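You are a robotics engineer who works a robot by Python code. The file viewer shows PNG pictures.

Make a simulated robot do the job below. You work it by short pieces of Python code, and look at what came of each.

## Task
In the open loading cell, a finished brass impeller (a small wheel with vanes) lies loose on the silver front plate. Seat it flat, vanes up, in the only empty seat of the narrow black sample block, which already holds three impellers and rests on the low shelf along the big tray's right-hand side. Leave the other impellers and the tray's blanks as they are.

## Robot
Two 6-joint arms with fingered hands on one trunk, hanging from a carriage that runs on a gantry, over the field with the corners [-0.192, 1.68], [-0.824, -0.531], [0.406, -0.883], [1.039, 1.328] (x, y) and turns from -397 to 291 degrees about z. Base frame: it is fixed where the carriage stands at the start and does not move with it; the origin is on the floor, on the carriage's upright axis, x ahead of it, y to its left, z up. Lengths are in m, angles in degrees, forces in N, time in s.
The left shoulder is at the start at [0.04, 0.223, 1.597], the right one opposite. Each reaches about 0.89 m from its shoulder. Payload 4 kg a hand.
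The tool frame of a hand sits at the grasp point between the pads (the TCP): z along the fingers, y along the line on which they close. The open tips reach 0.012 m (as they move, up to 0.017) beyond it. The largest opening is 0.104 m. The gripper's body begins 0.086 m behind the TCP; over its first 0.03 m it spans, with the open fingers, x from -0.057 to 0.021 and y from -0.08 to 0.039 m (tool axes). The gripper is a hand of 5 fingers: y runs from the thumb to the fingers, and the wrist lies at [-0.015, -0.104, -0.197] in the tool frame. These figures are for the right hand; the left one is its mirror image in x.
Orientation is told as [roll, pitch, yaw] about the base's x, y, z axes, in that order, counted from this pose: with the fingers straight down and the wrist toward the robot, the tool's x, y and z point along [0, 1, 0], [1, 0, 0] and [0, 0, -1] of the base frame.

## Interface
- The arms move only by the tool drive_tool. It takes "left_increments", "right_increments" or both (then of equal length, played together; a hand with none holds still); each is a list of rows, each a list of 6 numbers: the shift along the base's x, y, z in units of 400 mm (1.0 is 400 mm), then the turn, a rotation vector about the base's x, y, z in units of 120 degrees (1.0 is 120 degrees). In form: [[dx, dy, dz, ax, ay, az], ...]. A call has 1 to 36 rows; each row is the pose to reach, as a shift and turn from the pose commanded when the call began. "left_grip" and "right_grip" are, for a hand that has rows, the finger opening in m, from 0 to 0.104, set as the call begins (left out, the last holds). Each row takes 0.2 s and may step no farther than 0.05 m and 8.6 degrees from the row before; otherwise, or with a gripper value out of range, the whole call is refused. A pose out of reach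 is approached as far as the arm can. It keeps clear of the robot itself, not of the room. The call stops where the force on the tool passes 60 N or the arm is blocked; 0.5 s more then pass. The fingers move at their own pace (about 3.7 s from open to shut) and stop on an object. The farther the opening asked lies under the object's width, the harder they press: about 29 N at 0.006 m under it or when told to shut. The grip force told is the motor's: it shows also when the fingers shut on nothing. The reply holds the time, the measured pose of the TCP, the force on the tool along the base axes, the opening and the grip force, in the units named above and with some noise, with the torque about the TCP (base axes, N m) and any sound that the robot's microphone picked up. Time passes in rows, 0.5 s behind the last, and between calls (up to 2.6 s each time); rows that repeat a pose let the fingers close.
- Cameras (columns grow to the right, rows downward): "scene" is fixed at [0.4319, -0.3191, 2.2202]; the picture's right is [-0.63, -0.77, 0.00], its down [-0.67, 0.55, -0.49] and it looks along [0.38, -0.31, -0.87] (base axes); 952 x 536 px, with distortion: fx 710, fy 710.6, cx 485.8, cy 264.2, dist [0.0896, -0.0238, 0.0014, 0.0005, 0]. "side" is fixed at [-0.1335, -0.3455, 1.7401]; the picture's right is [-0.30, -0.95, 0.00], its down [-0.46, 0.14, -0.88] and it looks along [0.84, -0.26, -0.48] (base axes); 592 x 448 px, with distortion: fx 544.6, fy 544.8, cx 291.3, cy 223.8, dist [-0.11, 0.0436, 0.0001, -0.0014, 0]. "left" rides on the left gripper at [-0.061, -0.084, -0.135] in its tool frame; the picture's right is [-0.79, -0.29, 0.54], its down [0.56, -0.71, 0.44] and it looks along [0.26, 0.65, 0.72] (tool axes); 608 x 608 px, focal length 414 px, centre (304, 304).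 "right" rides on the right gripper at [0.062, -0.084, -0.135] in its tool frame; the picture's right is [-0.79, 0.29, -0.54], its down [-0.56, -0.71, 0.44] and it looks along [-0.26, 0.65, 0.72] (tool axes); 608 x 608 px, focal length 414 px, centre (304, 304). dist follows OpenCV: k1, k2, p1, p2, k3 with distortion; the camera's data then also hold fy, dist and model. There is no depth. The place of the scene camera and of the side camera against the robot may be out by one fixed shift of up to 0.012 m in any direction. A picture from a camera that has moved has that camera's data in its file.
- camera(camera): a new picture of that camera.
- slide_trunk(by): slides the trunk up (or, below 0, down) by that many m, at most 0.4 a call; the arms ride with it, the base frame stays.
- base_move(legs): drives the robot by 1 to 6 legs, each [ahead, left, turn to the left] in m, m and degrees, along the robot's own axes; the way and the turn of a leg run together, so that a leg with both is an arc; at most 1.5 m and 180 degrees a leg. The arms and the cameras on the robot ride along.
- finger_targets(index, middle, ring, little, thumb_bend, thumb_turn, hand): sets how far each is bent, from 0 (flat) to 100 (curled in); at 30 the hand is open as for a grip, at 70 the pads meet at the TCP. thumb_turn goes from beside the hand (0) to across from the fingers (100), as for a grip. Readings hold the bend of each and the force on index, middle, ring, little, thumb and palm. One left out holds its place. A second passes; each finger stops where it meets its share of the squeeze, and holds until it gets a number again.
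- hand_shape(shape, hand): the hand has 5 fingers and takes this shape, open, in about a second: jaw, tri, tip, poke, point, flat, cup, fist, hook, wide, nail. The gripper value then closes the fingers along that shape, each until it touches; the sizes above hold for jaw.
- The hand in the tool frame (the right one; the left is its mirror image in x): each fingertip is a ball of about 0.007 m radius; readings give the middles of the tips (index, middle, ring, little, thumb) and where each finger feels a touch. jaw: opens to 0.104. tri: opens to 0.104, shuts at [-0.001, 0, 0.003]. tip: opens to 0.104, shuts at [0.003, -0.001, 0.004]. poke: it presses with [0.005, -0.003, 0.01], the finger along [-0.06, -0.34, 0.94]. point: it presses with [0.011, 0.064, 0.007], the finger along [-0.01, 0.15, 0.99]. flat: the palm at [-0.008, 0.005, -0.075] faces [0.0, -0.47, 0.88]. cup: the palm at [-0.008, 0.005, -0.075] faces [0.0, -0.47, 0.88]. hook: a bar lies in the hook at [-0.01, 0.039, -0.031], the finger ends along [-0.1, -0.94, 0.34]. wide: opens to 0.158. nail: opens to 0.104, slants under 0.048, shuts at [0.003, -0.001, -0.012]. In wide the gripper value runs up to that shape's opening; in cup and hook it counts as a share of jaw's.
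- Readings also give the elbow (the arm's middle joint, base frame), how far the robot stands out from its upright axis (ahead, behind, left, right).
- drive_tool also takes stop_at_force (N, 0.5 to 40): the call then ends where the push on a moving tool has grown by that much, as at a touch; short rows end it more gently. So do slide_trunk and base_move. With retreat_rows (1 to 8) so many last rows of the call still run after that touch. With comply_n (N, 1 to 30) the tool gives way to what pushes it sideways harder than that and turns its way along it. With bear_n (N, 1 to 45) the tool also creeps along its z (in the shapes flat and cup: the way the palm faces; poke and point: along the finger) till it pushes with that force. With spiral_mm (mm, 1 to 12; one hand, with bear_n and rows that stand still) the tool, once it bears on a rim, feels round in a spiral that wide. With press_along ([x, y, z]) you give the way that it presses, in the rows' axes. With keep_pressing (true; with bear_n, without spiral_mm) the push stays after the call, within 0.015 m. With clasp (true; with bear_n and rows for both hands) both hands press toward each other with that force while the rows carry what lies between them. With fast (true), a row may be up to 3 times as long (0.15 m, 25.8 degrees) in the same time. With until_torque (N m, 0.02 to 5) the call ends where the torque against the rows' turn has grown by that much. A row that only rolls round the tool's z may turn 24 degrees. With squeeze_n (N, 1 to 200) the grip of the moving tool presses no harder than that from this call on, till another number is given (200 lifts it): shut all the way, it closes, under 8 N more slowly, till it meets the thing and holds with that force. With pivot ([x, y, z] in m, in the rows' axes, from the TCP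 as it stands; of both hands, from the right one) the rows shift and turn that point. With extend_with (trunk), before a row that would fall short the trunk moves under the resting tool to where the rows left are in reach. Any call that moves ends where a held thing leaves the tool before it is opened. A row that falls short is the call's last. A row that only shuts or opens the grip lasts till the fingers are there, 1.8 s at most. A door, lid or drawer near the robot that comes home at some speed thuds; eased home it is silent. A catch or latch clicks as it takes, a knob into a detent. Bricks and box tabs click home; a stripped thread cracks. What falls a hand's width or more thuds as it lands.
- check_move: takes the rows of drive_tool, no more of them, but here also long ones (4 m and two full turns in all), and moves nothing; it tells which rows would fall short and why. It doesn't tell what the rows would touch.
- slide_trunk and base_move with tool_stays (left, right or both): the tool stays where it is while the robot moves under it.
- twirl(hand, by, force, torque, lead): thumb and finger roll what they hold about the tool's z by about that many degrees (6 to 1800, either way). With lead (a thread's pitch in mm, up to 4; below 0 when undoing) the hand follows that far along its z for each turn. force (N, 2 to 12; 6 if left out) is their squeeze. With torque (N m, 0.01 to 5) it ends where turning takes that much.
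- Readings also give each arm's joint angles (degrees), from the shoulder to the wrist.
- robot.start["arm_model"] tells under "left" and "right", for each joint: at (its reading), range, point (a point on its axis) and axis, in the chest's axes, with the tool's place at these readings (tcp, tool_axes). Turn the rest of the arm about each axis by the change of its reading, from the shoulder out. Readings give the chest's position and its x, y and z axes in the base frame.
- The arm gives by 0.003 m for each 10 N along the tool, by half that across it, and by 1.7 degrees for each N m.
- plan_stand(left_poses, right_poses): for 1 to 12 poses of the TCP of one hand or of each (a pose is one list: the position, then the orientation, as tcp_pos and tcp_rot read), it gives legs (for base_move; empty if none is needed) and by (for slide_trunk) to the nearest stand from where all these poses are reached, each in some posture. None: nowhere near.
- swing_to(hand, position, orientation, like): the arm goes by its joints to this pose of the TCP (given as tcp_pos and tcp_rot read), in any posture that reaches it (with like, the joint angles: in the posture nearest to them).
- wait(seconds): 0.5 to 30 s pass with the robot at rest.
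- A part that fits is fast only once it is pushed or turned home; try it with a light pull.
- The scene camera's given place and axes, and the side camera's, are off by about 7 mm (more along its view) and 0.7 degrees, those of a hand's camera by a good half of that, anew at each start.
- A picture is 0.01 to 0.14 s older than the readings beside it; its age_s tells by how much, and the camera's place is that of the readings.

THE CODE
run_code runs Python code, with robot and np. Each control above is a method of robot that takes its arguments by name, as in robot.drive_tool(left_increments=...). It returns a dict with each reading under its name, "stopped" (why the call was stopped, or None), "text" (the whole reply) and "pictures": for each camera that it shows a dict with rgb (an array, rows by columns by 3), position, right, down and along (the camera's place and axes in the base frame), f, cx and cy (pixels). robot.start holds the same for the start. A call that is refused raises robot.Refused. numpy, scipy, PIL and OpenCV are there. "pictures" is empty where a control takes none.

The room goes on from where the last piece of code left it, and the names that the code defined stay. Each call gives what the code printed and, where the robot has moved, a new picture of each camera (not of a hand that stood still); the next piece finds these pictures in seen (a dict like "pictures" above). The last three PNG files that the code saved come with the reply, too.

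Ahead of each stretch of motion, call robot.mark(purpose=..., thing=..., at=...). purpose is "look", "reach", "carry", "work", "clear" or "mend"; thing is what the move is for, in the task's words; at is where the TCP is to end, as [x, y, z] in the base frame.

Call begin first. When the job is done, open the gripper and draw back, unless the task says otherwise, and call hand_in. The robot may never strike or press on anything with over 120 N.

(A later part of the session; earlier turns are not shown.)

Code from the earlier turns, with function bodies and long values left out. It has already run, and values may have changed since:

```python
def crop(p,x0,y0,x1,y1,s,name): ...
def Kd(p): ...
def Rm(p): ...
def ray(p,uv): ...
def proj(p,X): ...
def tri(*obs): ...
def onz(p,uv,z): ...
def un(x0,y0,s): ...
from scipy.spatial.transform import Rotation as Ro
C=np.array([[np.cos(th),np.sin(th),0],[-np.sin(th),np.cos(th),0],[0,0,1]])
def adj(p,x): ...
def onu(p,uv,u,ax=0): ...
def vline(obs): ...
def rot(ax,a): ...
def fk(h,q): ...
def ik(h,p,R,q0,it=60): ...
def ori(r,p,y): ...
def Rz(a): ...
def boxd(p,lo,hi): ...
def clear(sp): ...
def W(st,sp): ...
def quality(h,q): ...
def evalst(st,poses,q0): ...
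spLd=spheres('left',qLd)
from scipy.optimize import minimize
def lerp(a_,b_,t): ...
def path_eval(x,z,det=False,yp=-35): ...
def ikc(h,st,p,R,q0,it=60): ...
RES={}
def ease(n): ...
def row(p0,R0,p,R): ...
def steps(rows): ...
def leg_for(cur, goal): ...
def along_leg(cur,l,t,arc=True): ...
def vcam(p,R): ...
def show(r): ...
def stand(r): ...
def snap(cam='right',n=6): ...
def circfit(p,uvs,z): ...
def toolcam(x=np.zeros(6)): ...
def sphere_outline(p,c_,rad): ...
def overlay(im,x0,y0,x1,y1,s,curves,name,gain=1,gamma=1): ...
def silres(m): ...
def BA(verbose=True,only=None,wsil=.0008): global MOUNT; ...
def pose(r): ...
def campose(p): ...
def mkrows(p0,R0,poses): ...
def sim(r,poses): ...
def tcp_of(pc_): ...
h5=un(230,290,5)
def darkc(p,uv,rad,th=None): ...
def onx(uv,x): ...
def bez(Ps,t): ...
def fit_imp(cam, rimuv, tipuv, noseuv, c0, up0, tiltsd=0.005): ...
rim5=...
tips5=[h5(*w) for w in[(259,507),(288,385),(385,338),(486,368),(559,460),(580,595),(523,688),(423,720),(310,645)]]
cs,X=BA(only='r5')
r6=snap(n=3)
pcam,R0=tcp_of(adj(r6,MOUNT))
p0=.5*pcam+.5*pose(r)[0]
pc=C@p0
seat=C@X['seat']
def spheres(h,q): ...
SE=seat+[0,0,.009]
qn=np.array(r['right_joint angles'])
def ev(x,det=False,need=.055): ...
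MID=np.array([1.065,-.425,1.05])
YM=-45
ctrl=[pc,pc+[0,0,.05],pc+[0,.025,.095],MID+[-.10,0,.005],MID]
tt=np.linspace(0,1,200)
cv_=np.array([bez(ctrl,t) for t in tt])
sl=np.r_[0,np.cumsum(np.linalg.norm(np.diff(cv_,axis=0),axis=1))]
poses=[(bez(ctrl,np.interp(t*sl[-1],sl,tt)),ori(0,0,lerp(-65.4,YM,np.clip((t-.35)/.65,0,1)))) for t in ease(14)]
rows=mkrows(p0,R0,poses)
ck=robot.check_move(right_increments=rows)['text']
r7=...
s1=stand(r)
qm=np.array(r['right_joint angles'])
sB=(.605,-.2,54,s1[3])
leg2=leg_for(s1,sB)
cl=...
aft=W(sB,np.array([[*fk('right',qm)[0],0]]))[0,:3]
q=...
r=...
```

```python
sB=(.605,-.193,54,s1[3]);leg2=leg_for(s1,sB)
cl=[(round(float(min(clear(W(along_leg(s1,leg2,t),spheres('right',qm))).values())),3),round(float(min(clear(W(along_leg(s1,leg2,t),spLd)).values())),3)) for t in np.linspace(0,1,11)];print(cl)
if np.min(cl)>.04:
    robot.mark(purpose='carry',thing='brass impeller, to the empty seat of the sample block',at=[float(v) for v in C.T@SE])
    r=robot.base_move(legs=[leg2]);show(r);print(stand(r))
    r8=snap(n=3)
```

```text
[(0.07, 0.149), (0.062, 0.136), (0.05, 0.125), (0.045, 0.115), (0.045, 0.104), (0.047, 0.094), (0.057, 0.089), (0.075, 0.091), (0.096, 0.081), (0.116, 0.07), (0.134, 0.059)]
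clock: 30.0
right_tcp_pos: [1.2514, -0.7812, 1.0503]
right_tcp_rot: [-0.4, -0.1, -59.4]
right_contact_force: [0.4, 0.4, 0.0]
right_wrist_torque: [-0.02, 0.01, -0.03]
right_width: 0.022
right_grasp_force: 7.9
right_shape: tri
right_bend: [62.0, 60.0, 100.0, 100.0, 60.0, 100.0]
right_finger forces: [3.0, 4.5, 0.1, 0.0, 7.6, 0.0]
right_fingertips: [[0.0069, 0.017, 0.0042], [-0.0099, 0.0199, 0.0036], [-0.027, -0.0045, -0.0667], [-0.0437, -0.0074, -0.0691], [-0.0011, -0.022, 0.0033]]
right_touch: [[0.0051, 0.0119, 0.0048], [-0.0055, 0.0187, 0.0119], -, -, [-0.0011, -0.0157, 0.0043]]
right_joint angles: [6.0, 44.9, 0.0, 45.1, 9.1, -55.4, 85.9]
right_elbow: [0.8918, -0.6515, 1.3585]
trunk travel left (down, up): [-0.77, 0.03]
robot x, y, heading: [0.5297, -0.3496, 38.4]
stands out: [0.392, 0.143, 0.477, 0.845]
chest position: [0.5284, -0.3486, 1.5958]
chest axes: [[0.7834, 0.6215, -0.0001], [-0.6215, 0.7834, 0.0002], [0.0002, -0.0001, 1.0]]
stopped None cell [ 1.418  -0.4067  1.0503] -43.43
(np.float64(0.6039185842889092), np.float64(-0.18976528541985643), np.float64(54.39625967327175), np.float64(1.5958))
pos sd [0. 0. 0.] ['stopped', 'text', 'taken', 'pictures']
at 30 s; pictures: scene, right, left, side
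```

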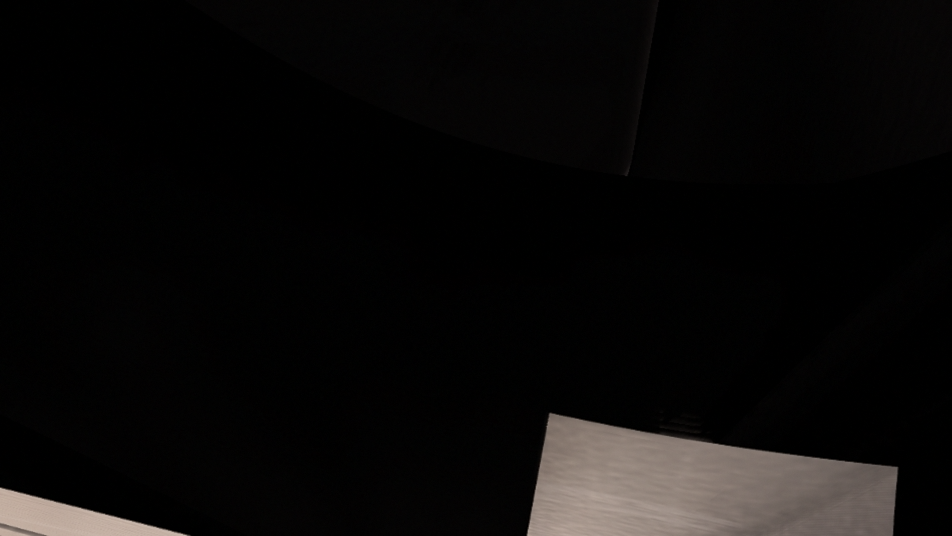

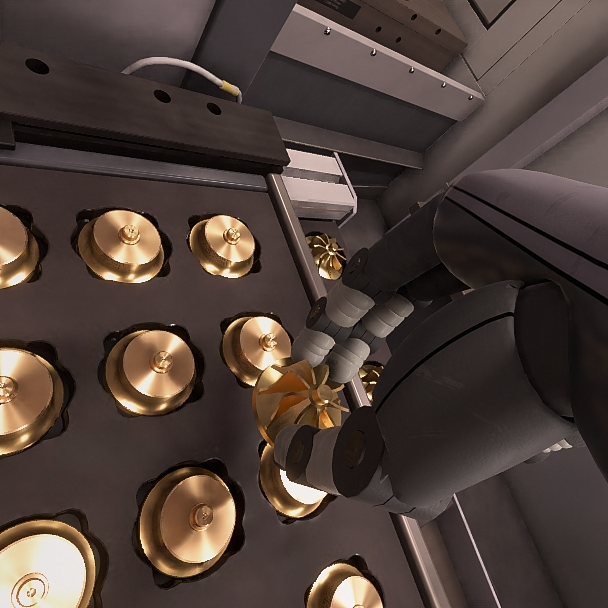

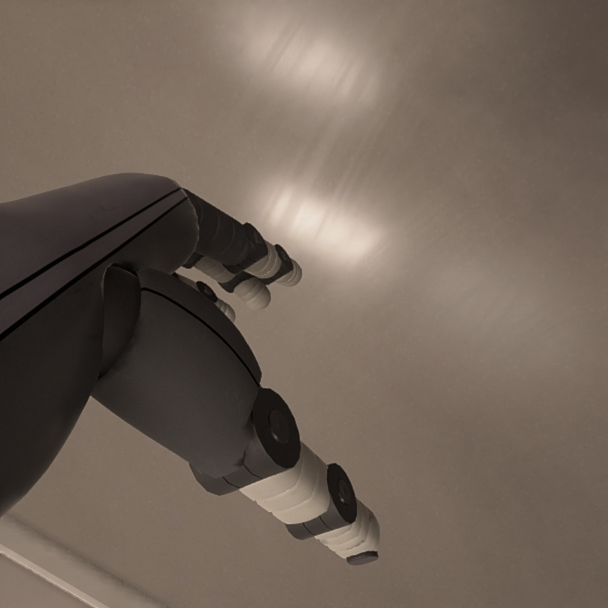

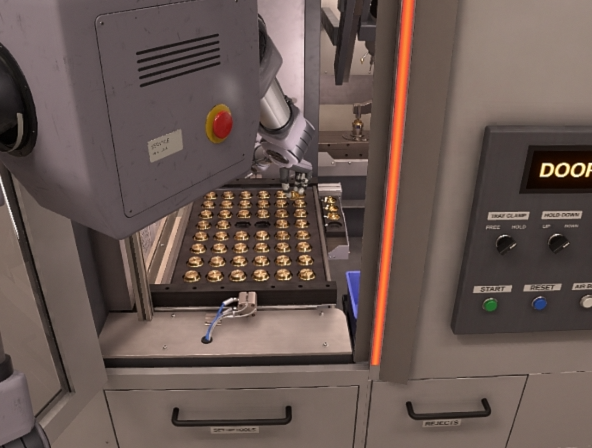

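```python
crop(r8,230,290,410,510,5,'a.png')
def circ3(c_,rad,n=[0,0,1]):
    n=np.array(n,float);e1=np.cross(n,[1,0,0]);e1/=np.linalg.norm(e1);e2=np.cross(n,e1);t=np.linspace(0,2*np.pi,80);return np.array(c_)+rad*(np.outer(np.cos(t),e1)+np.outer(np.sin(t),e2))
p_=adj(r7,MOUNT)
overlay(r7['rgb'],100,0,310,210,6,[(proj(p_,circ3(X['seat'],.0215)),(0,255,0)),(proj(p_,X['shelfcorner']),(255,0,0))],'b.png',gamma=.7)
p_=adj(r8,MOUNT)
overlay(r8['rgb'],200,130,380,360,6,[(proj(p_,X['lipback']),(255,0,0)),(proj(p_,C.T@np.array([1.526,-.5258,.9797])),(255,0,0))],'c.png',gamma=.8)
```

```text
at 30 s; pictures: a.png, b.png, c.png
```

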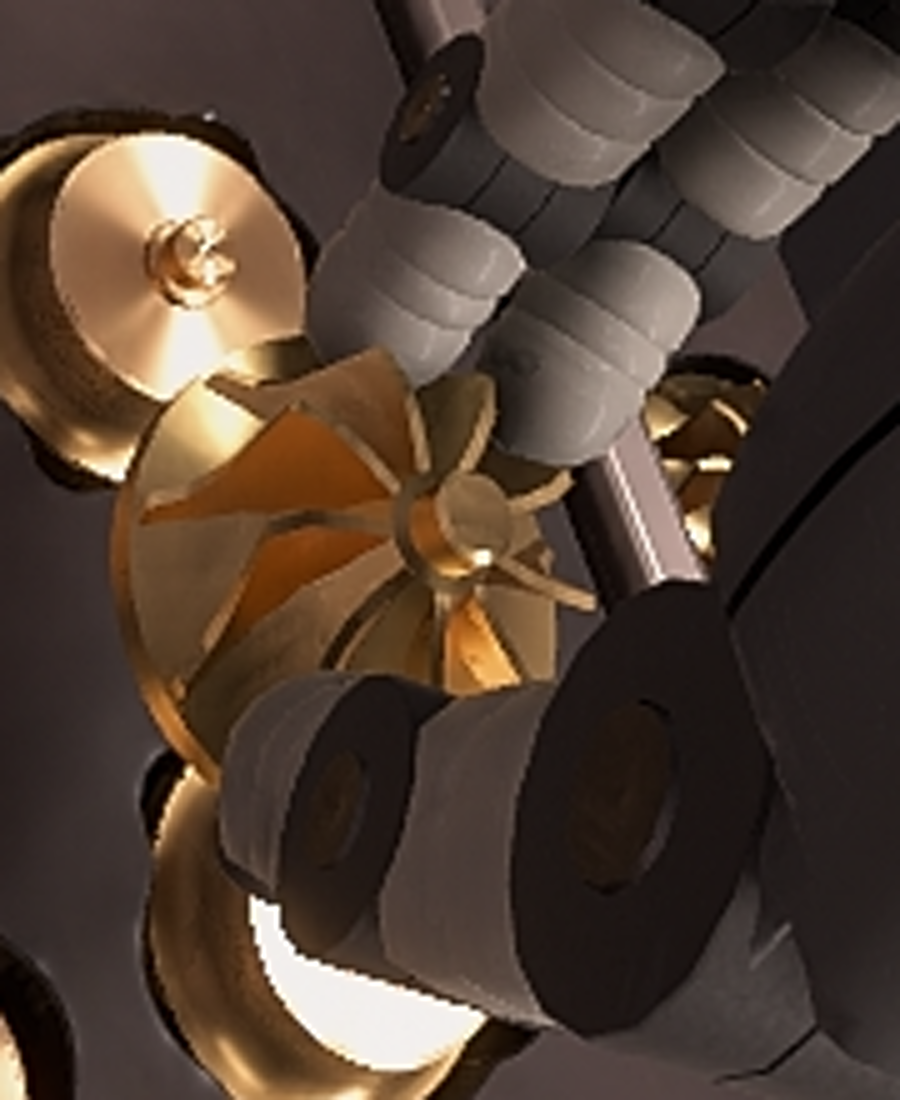

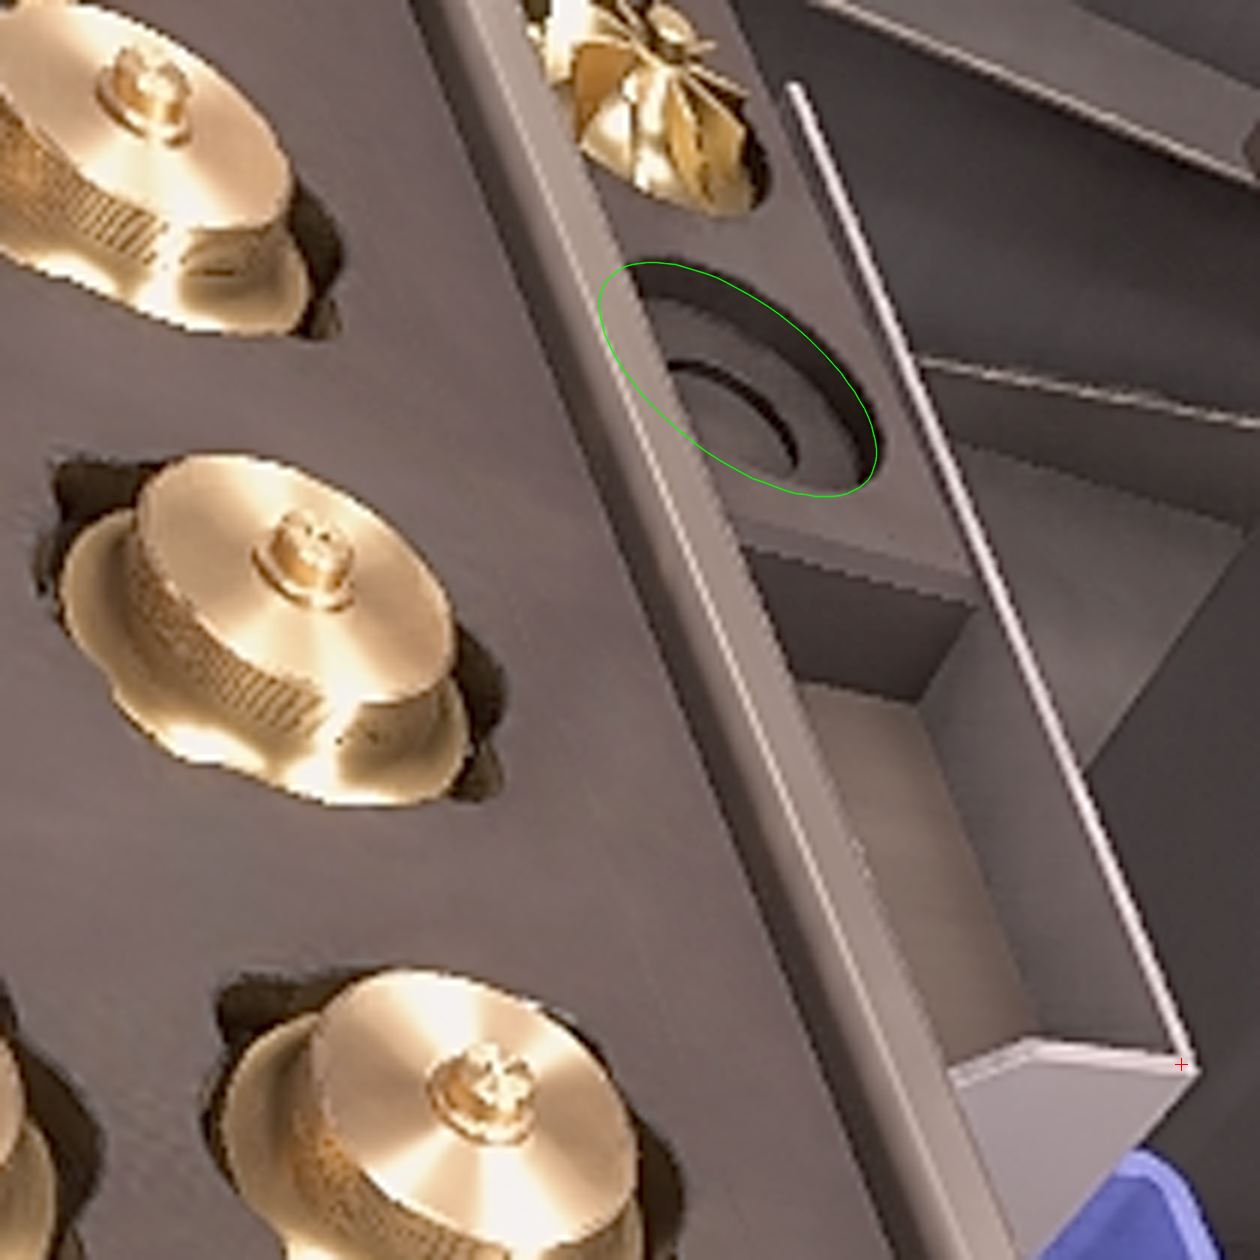

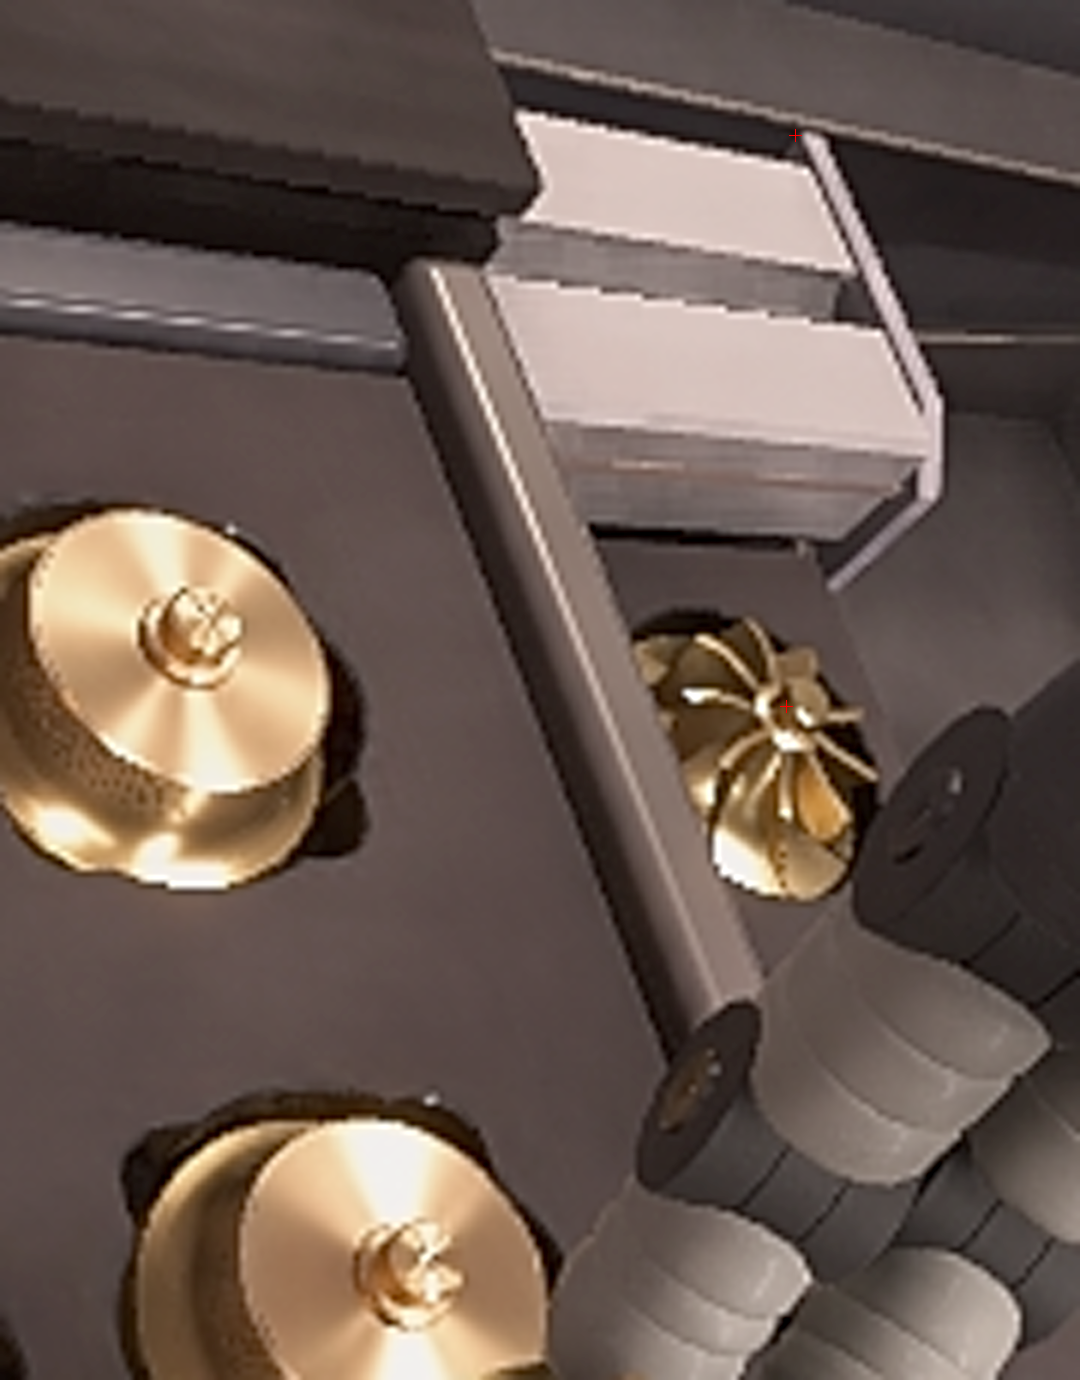

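```python
rim8=[h5(*w) for w in[(128,540),(133,610),(160,690),(210,765),(555,630),(553,670),(290,338),(235,355),(175,402),(138,470)]]
tips8=[h5(*w) for w in[(268,527),(297,403),(388,350),(492,376),(570,475),(596,604)]]
CI,NI,cost,sd_=fit_imp(toolcam(MOUNT),rim8,tips8,h5(474,519),[0,0,.002],[0,0,-1],.03);print(CI,NI,cost,sd_)
print('before grip',fit_imp(toolcam(MOUNT),rim5,tips5,h5(466,506),[0,0,.002],[0,0,-1],.03))
pcam,R0=tcp_of(adj(r8,MOUNT));p0=.5*pcam+.5*pose(r)[0];pc=C@p0
RS_=ori(0,0,-35);H3=np.r_[(np.array([1.362,-.527,0])-RS_@CI)[:2],1.022];print(pc,H3)
ctrl=[pc,lerp(pc,H3,.5)*[1,1,0]+[0,0,1.052],H3+[0,0,.028],H3]
dR=Ro.from_matrix(RS_@(C@R0).T).as_rotvec()
def arcpath(ctrl,n):
    tt=np.linspace(0,1,200);cv_=np.array([bez(ctrl,t) for t in tt]);sl=np.r_[0,np.cumsum(np.linalg.norm(np.diff(cv_,axis=0),axis=1))]
    return [(bez(ctrl,np.interp(t*sl[-1],sl,tt)),t) for t in ease(n)]
poses=[(p,Ro.from_rotvec(dR*t).as_matrix()@C@R0) for p,t in arcpath(ctrl,11)]
for p,_ in poses: print(p)
sim(r,poses);rows=mkrows(p0,R0,poses)
ck=robot.check_move(right_increments=rows)['text'];print(ck)
if 'short' not in ck:
    robot.mark(purpose='carry',thing='brass impeller, to the empty seat of the sample block',at=[float(v) for v in C.T@H3])
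    r=robot.drive_tool(right_increments=rows);show(r)
    r9=snap(n=4);p_=adj(r9,MOUNT)
    overlay(r9['rgb'],140,280,360,500,6,[(proj(p_,X['dot4']),(255,0,0)),(proj(p_,X['dot3']),(255,0,0))],'a.png',gamma=.65)
```

```text
[-0.0022 -0.0018  0.0009] [-0.002  -0.0145 -0.9999] 13.3 [0.0002 0.0003 0.0005 0.0101 0.0056]
before grip (array([-0.0026,  0.0009,  0.004 ]), array([ 0.0069, -0.0227, -0.9997]), np.float64(14.2), array([0.0002, 0.0002, 0.0004, 0.0083, 0.0062]))
[ 1.4185 -0.4072  1.0503] [ 1.3648 -0.5262  1.022 ]
[ 1.4171 -0.4102  1.0503]
[ 1.4134 -0.4184  1.0505]
[ 1.4078 -0.4308  1.0507]
[ 1.4009 -0.446   1.0506]
[ 1.3933 -0.463   1.05  ]
[ 1.3853 -0.4806  1.0485]
[ 1.3778 -0.4974  1.0456]
[ 1.3712 -0.5119  1.0407]
[ 1.3666 -0.5221  1.0332]
[ 1.3649 -0.5259  1.0253]
[ 1.3648 -0.5262  1.022 ]
ikerr 0.0002 clear,sv,margin [ 0.0684  0.0586 42.141 ] [-22.  52.   0.  53.  21. -37.  90.]
every row is in reach
right fingertips at the last pose, as now bent (base frame): [[1.184, -0.89, 1.018], [1.173, -0.903, 1.018], [1.145, -0.895, 1.088], [1.13, -0.903, 1.092], [1.154, -0.865, 1.019]]
clock: 33.2
right_tcp_pos: [1.1691, -0.8807, 1.0218]
right_tcp_rot: [-0.2, 0.0, -51.2]
right_contact_force: [0.2, -1.3, -0.5]
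right_wrist_torque: [0.01, -0.01, 0.01]
right_width: 0.0235
right_grasp_force: 8.0
right_shape: tri
right_bend: [62.0, 63.0, 100.0, 100.0, 59.0, 100.0]
right_finger forces: [3.6, 5.2, 0.0, 0.0, 7.8, 0.0]
right_fingertips: [[0.0069, 0.017, 0.0042], [-0.0101, 0.0162, 0.0026], [-0.027, -0.0045, -0.0667], [-0.0437, -0.0074, -0.0691], [-0.0001, -0.0213, 0.0031]]
right_touch: [[0.0054, 0.0118, 0.0039], [-0.0072, 0.0141, 0.0053], -, -, [0.0003, -0.0163, 0.0028]]
right_joint angles: [-20.6, 51.7, 0.0, 51.9, 20.8, -36.8, 89.1]
right_elbow: [0.8266, -0.7373, 1.3878]
right joints allow a turn about the tool's z of: [40.0, -30.0]
trunk travel left (down, up): [-0.77, 0.03]
robot x, y, heading: [0.5297, -0.3496, 38.4]
stands out: [0.255, 0.143, 0.477, 0.872]
chest position: [0.5285, -0.3486, 1.5958]
chest axes: [[0.7834, 0.6215, 0.0], [-0.6215, 0.7834, 0.0001], [0.0001, 0.0, 1.0]]
stopped None cell [ 1.3663 -0.5251  1.0218] -35.230000000000004
pos sd [0. 0. 0.] ['stopped', 'text', 'taken', 'pictures']
at 33 s; pictures: scene, right, side, a.png
```

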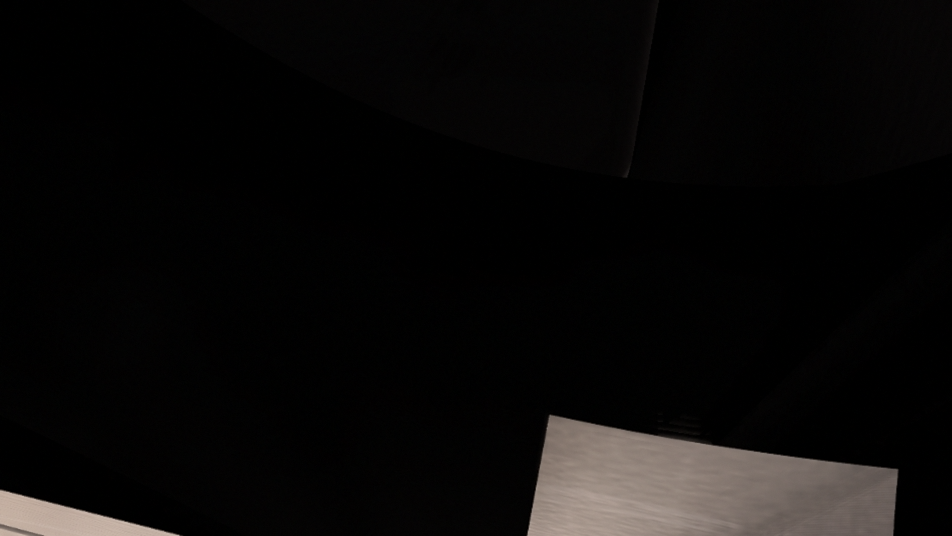

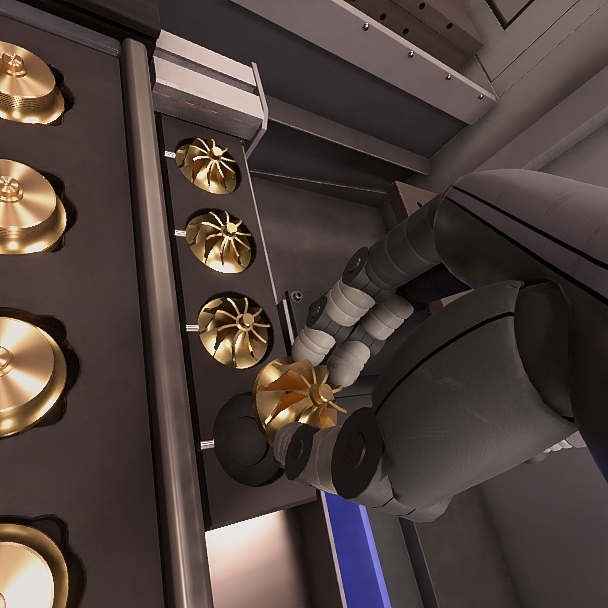

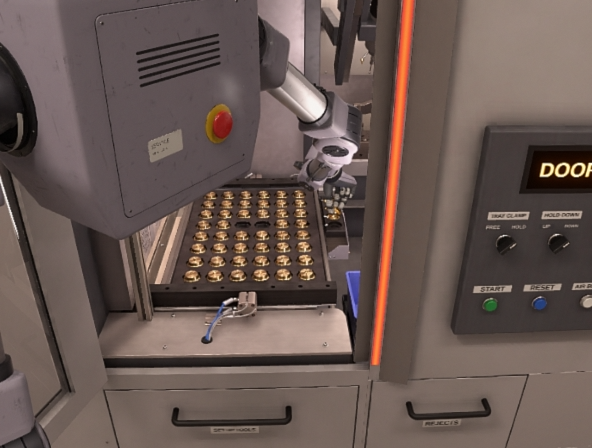

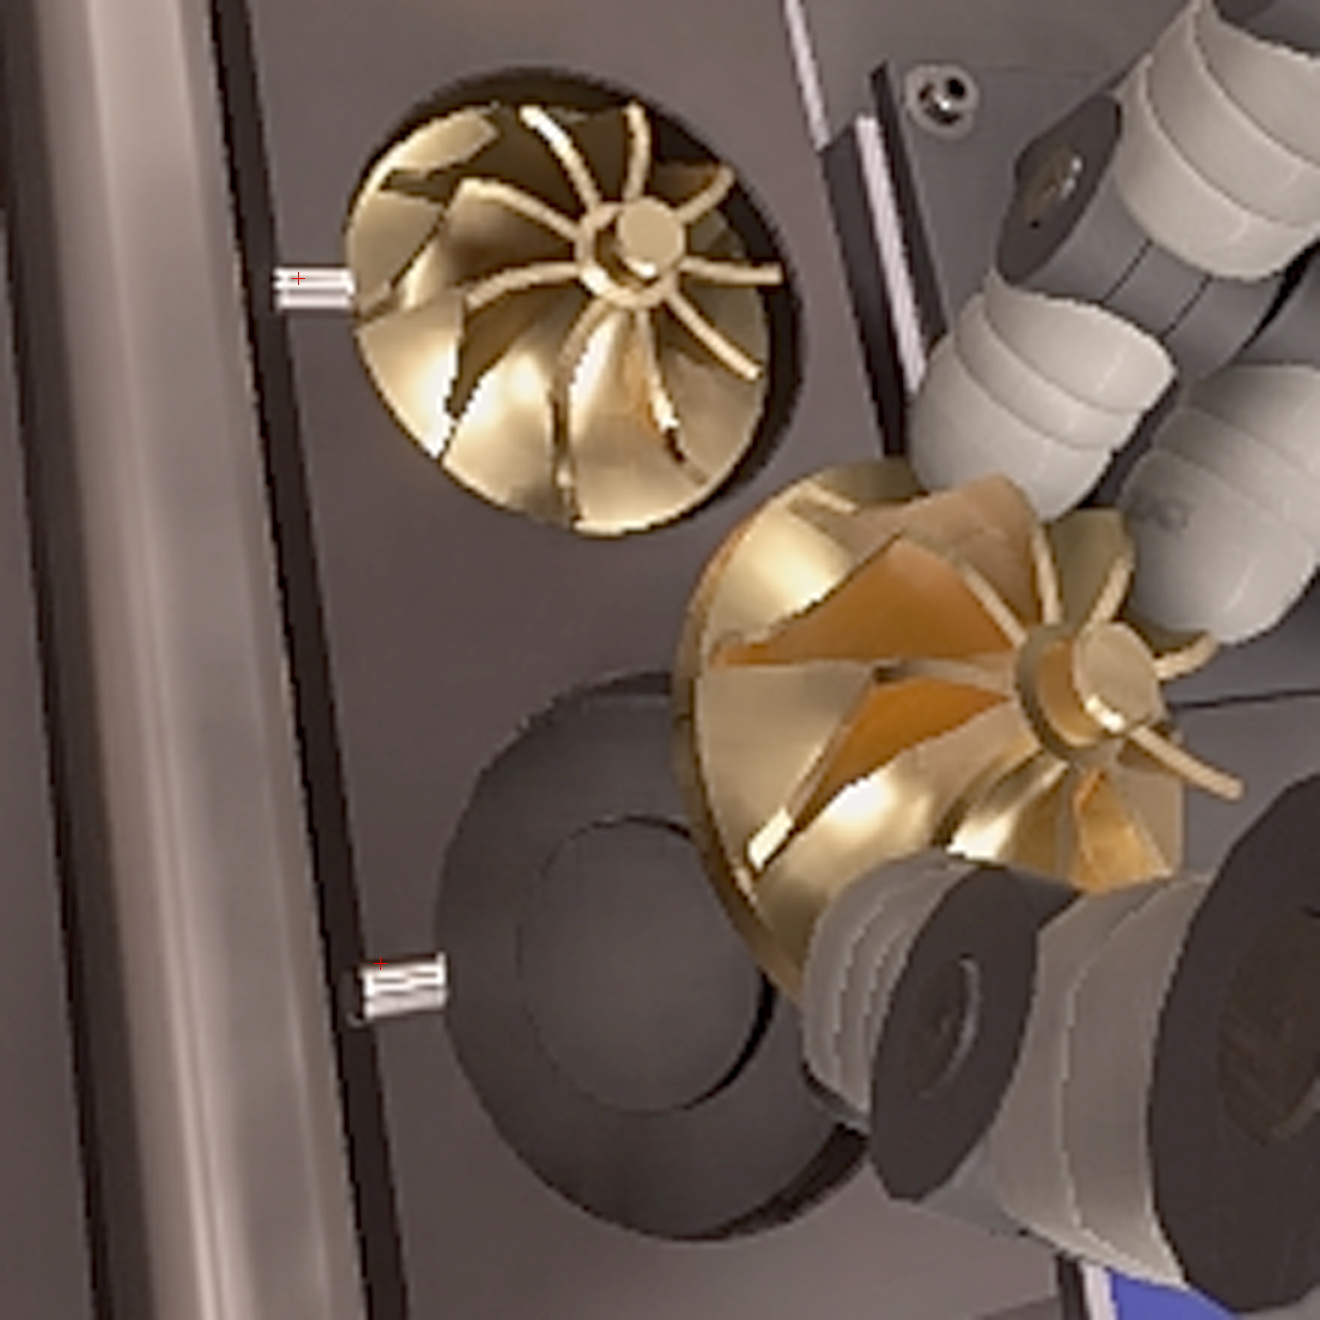

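```python
m6=un(140,280,6);n6=un(100,0,6);o6=un(200,130,6)
seat9=[m6(*w) for w in[(660,672),(600,680),(530,716),(470,790),(440,880),(455,1035),(500,1125),(570,1195),(650,1235),(730,1238),(800,1212),(855,1170)]]
seat3=[m6(*w) for w in[(346,240),(360,335),(410,425),(490,498),(590,535),(680,520),(770,450),(802,340),(785,250),(690,135),(600,80),(520,66),(440,88),(375,155)]]
tips3=[m6(*w) for w in[(462,185),(527,110),(634,102),(729,168),(782,272),(759,377),(672,430),(558,398),(467,304)]]
rim9=[m6(*w) for w in[(694,730),(703,810),(735,890),(790,980),(1183,820),(1180,865),(890,460),(820,475),(750,530),(705,620)]]
tips9=[m6(*w) for w in[(868,672),(900,533),(1003,474),(1120,511),(1212,636),(1242,793)]]
p_=adj(r9,MOUNT)
c3=fit_imp(p_,[],tips3,m6(652,235),C.T@np.array([1.415,-.526,.974]),[0,0,1]);print('neighbour vane tops',C@c3[0],c3[2:])
for z in(.964,.967,.97): print(z,circfit(p_,seat9,z),circfit(p_,seat3,z))
print('held',fit_imp(toolcam(MOUNT),rim9,tips9,m6(1115,678),[0,0,.002],[0,0,-1],.03))
crop(r9,0,20,300,290,5,'a.png');crop(r8,0,130,380,400,4,'b.png')
overlay(r9['rgb'],190,380,340,545,8,[],'c.png',gamma=.55)
```

```text
neighbour vane tops [ 1.415  -0.5265  0.9764] (np.float64(8.4), array([0.0002, 0.0005, 0.0008, 0.0047, 0.0047]))
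0.964 (array([ 1.3609, -0.5293,  0.0222]), np.float64(0.0003)) (array([ 1.4173, -0.5291,  0.0221]), np.float64(0.0007))
0.967 (array([ 1.3605, -0.5277,  0.0218]), np.float64(0.0003)) (array([ 1.416 , -0.5275,  0.0218]), np.float64(0.0007))
0.97 (array([ 1.3601, -0.526 ,  0.0215]), np.float64(0.0003)) (array([ 1.4147, -0.5258,  0.0214]), np.float64(0.0007))
held (array([-0.002 , -0.0017,  0.0008]), array([-0.0656,  0.0275, -0.9975]), np.float64(11.1), array([0.0002, 0.0003, 0.0005, 0.0097, 0.0053]))
at 33 s; pictures: a.png, b.png, c.png
```

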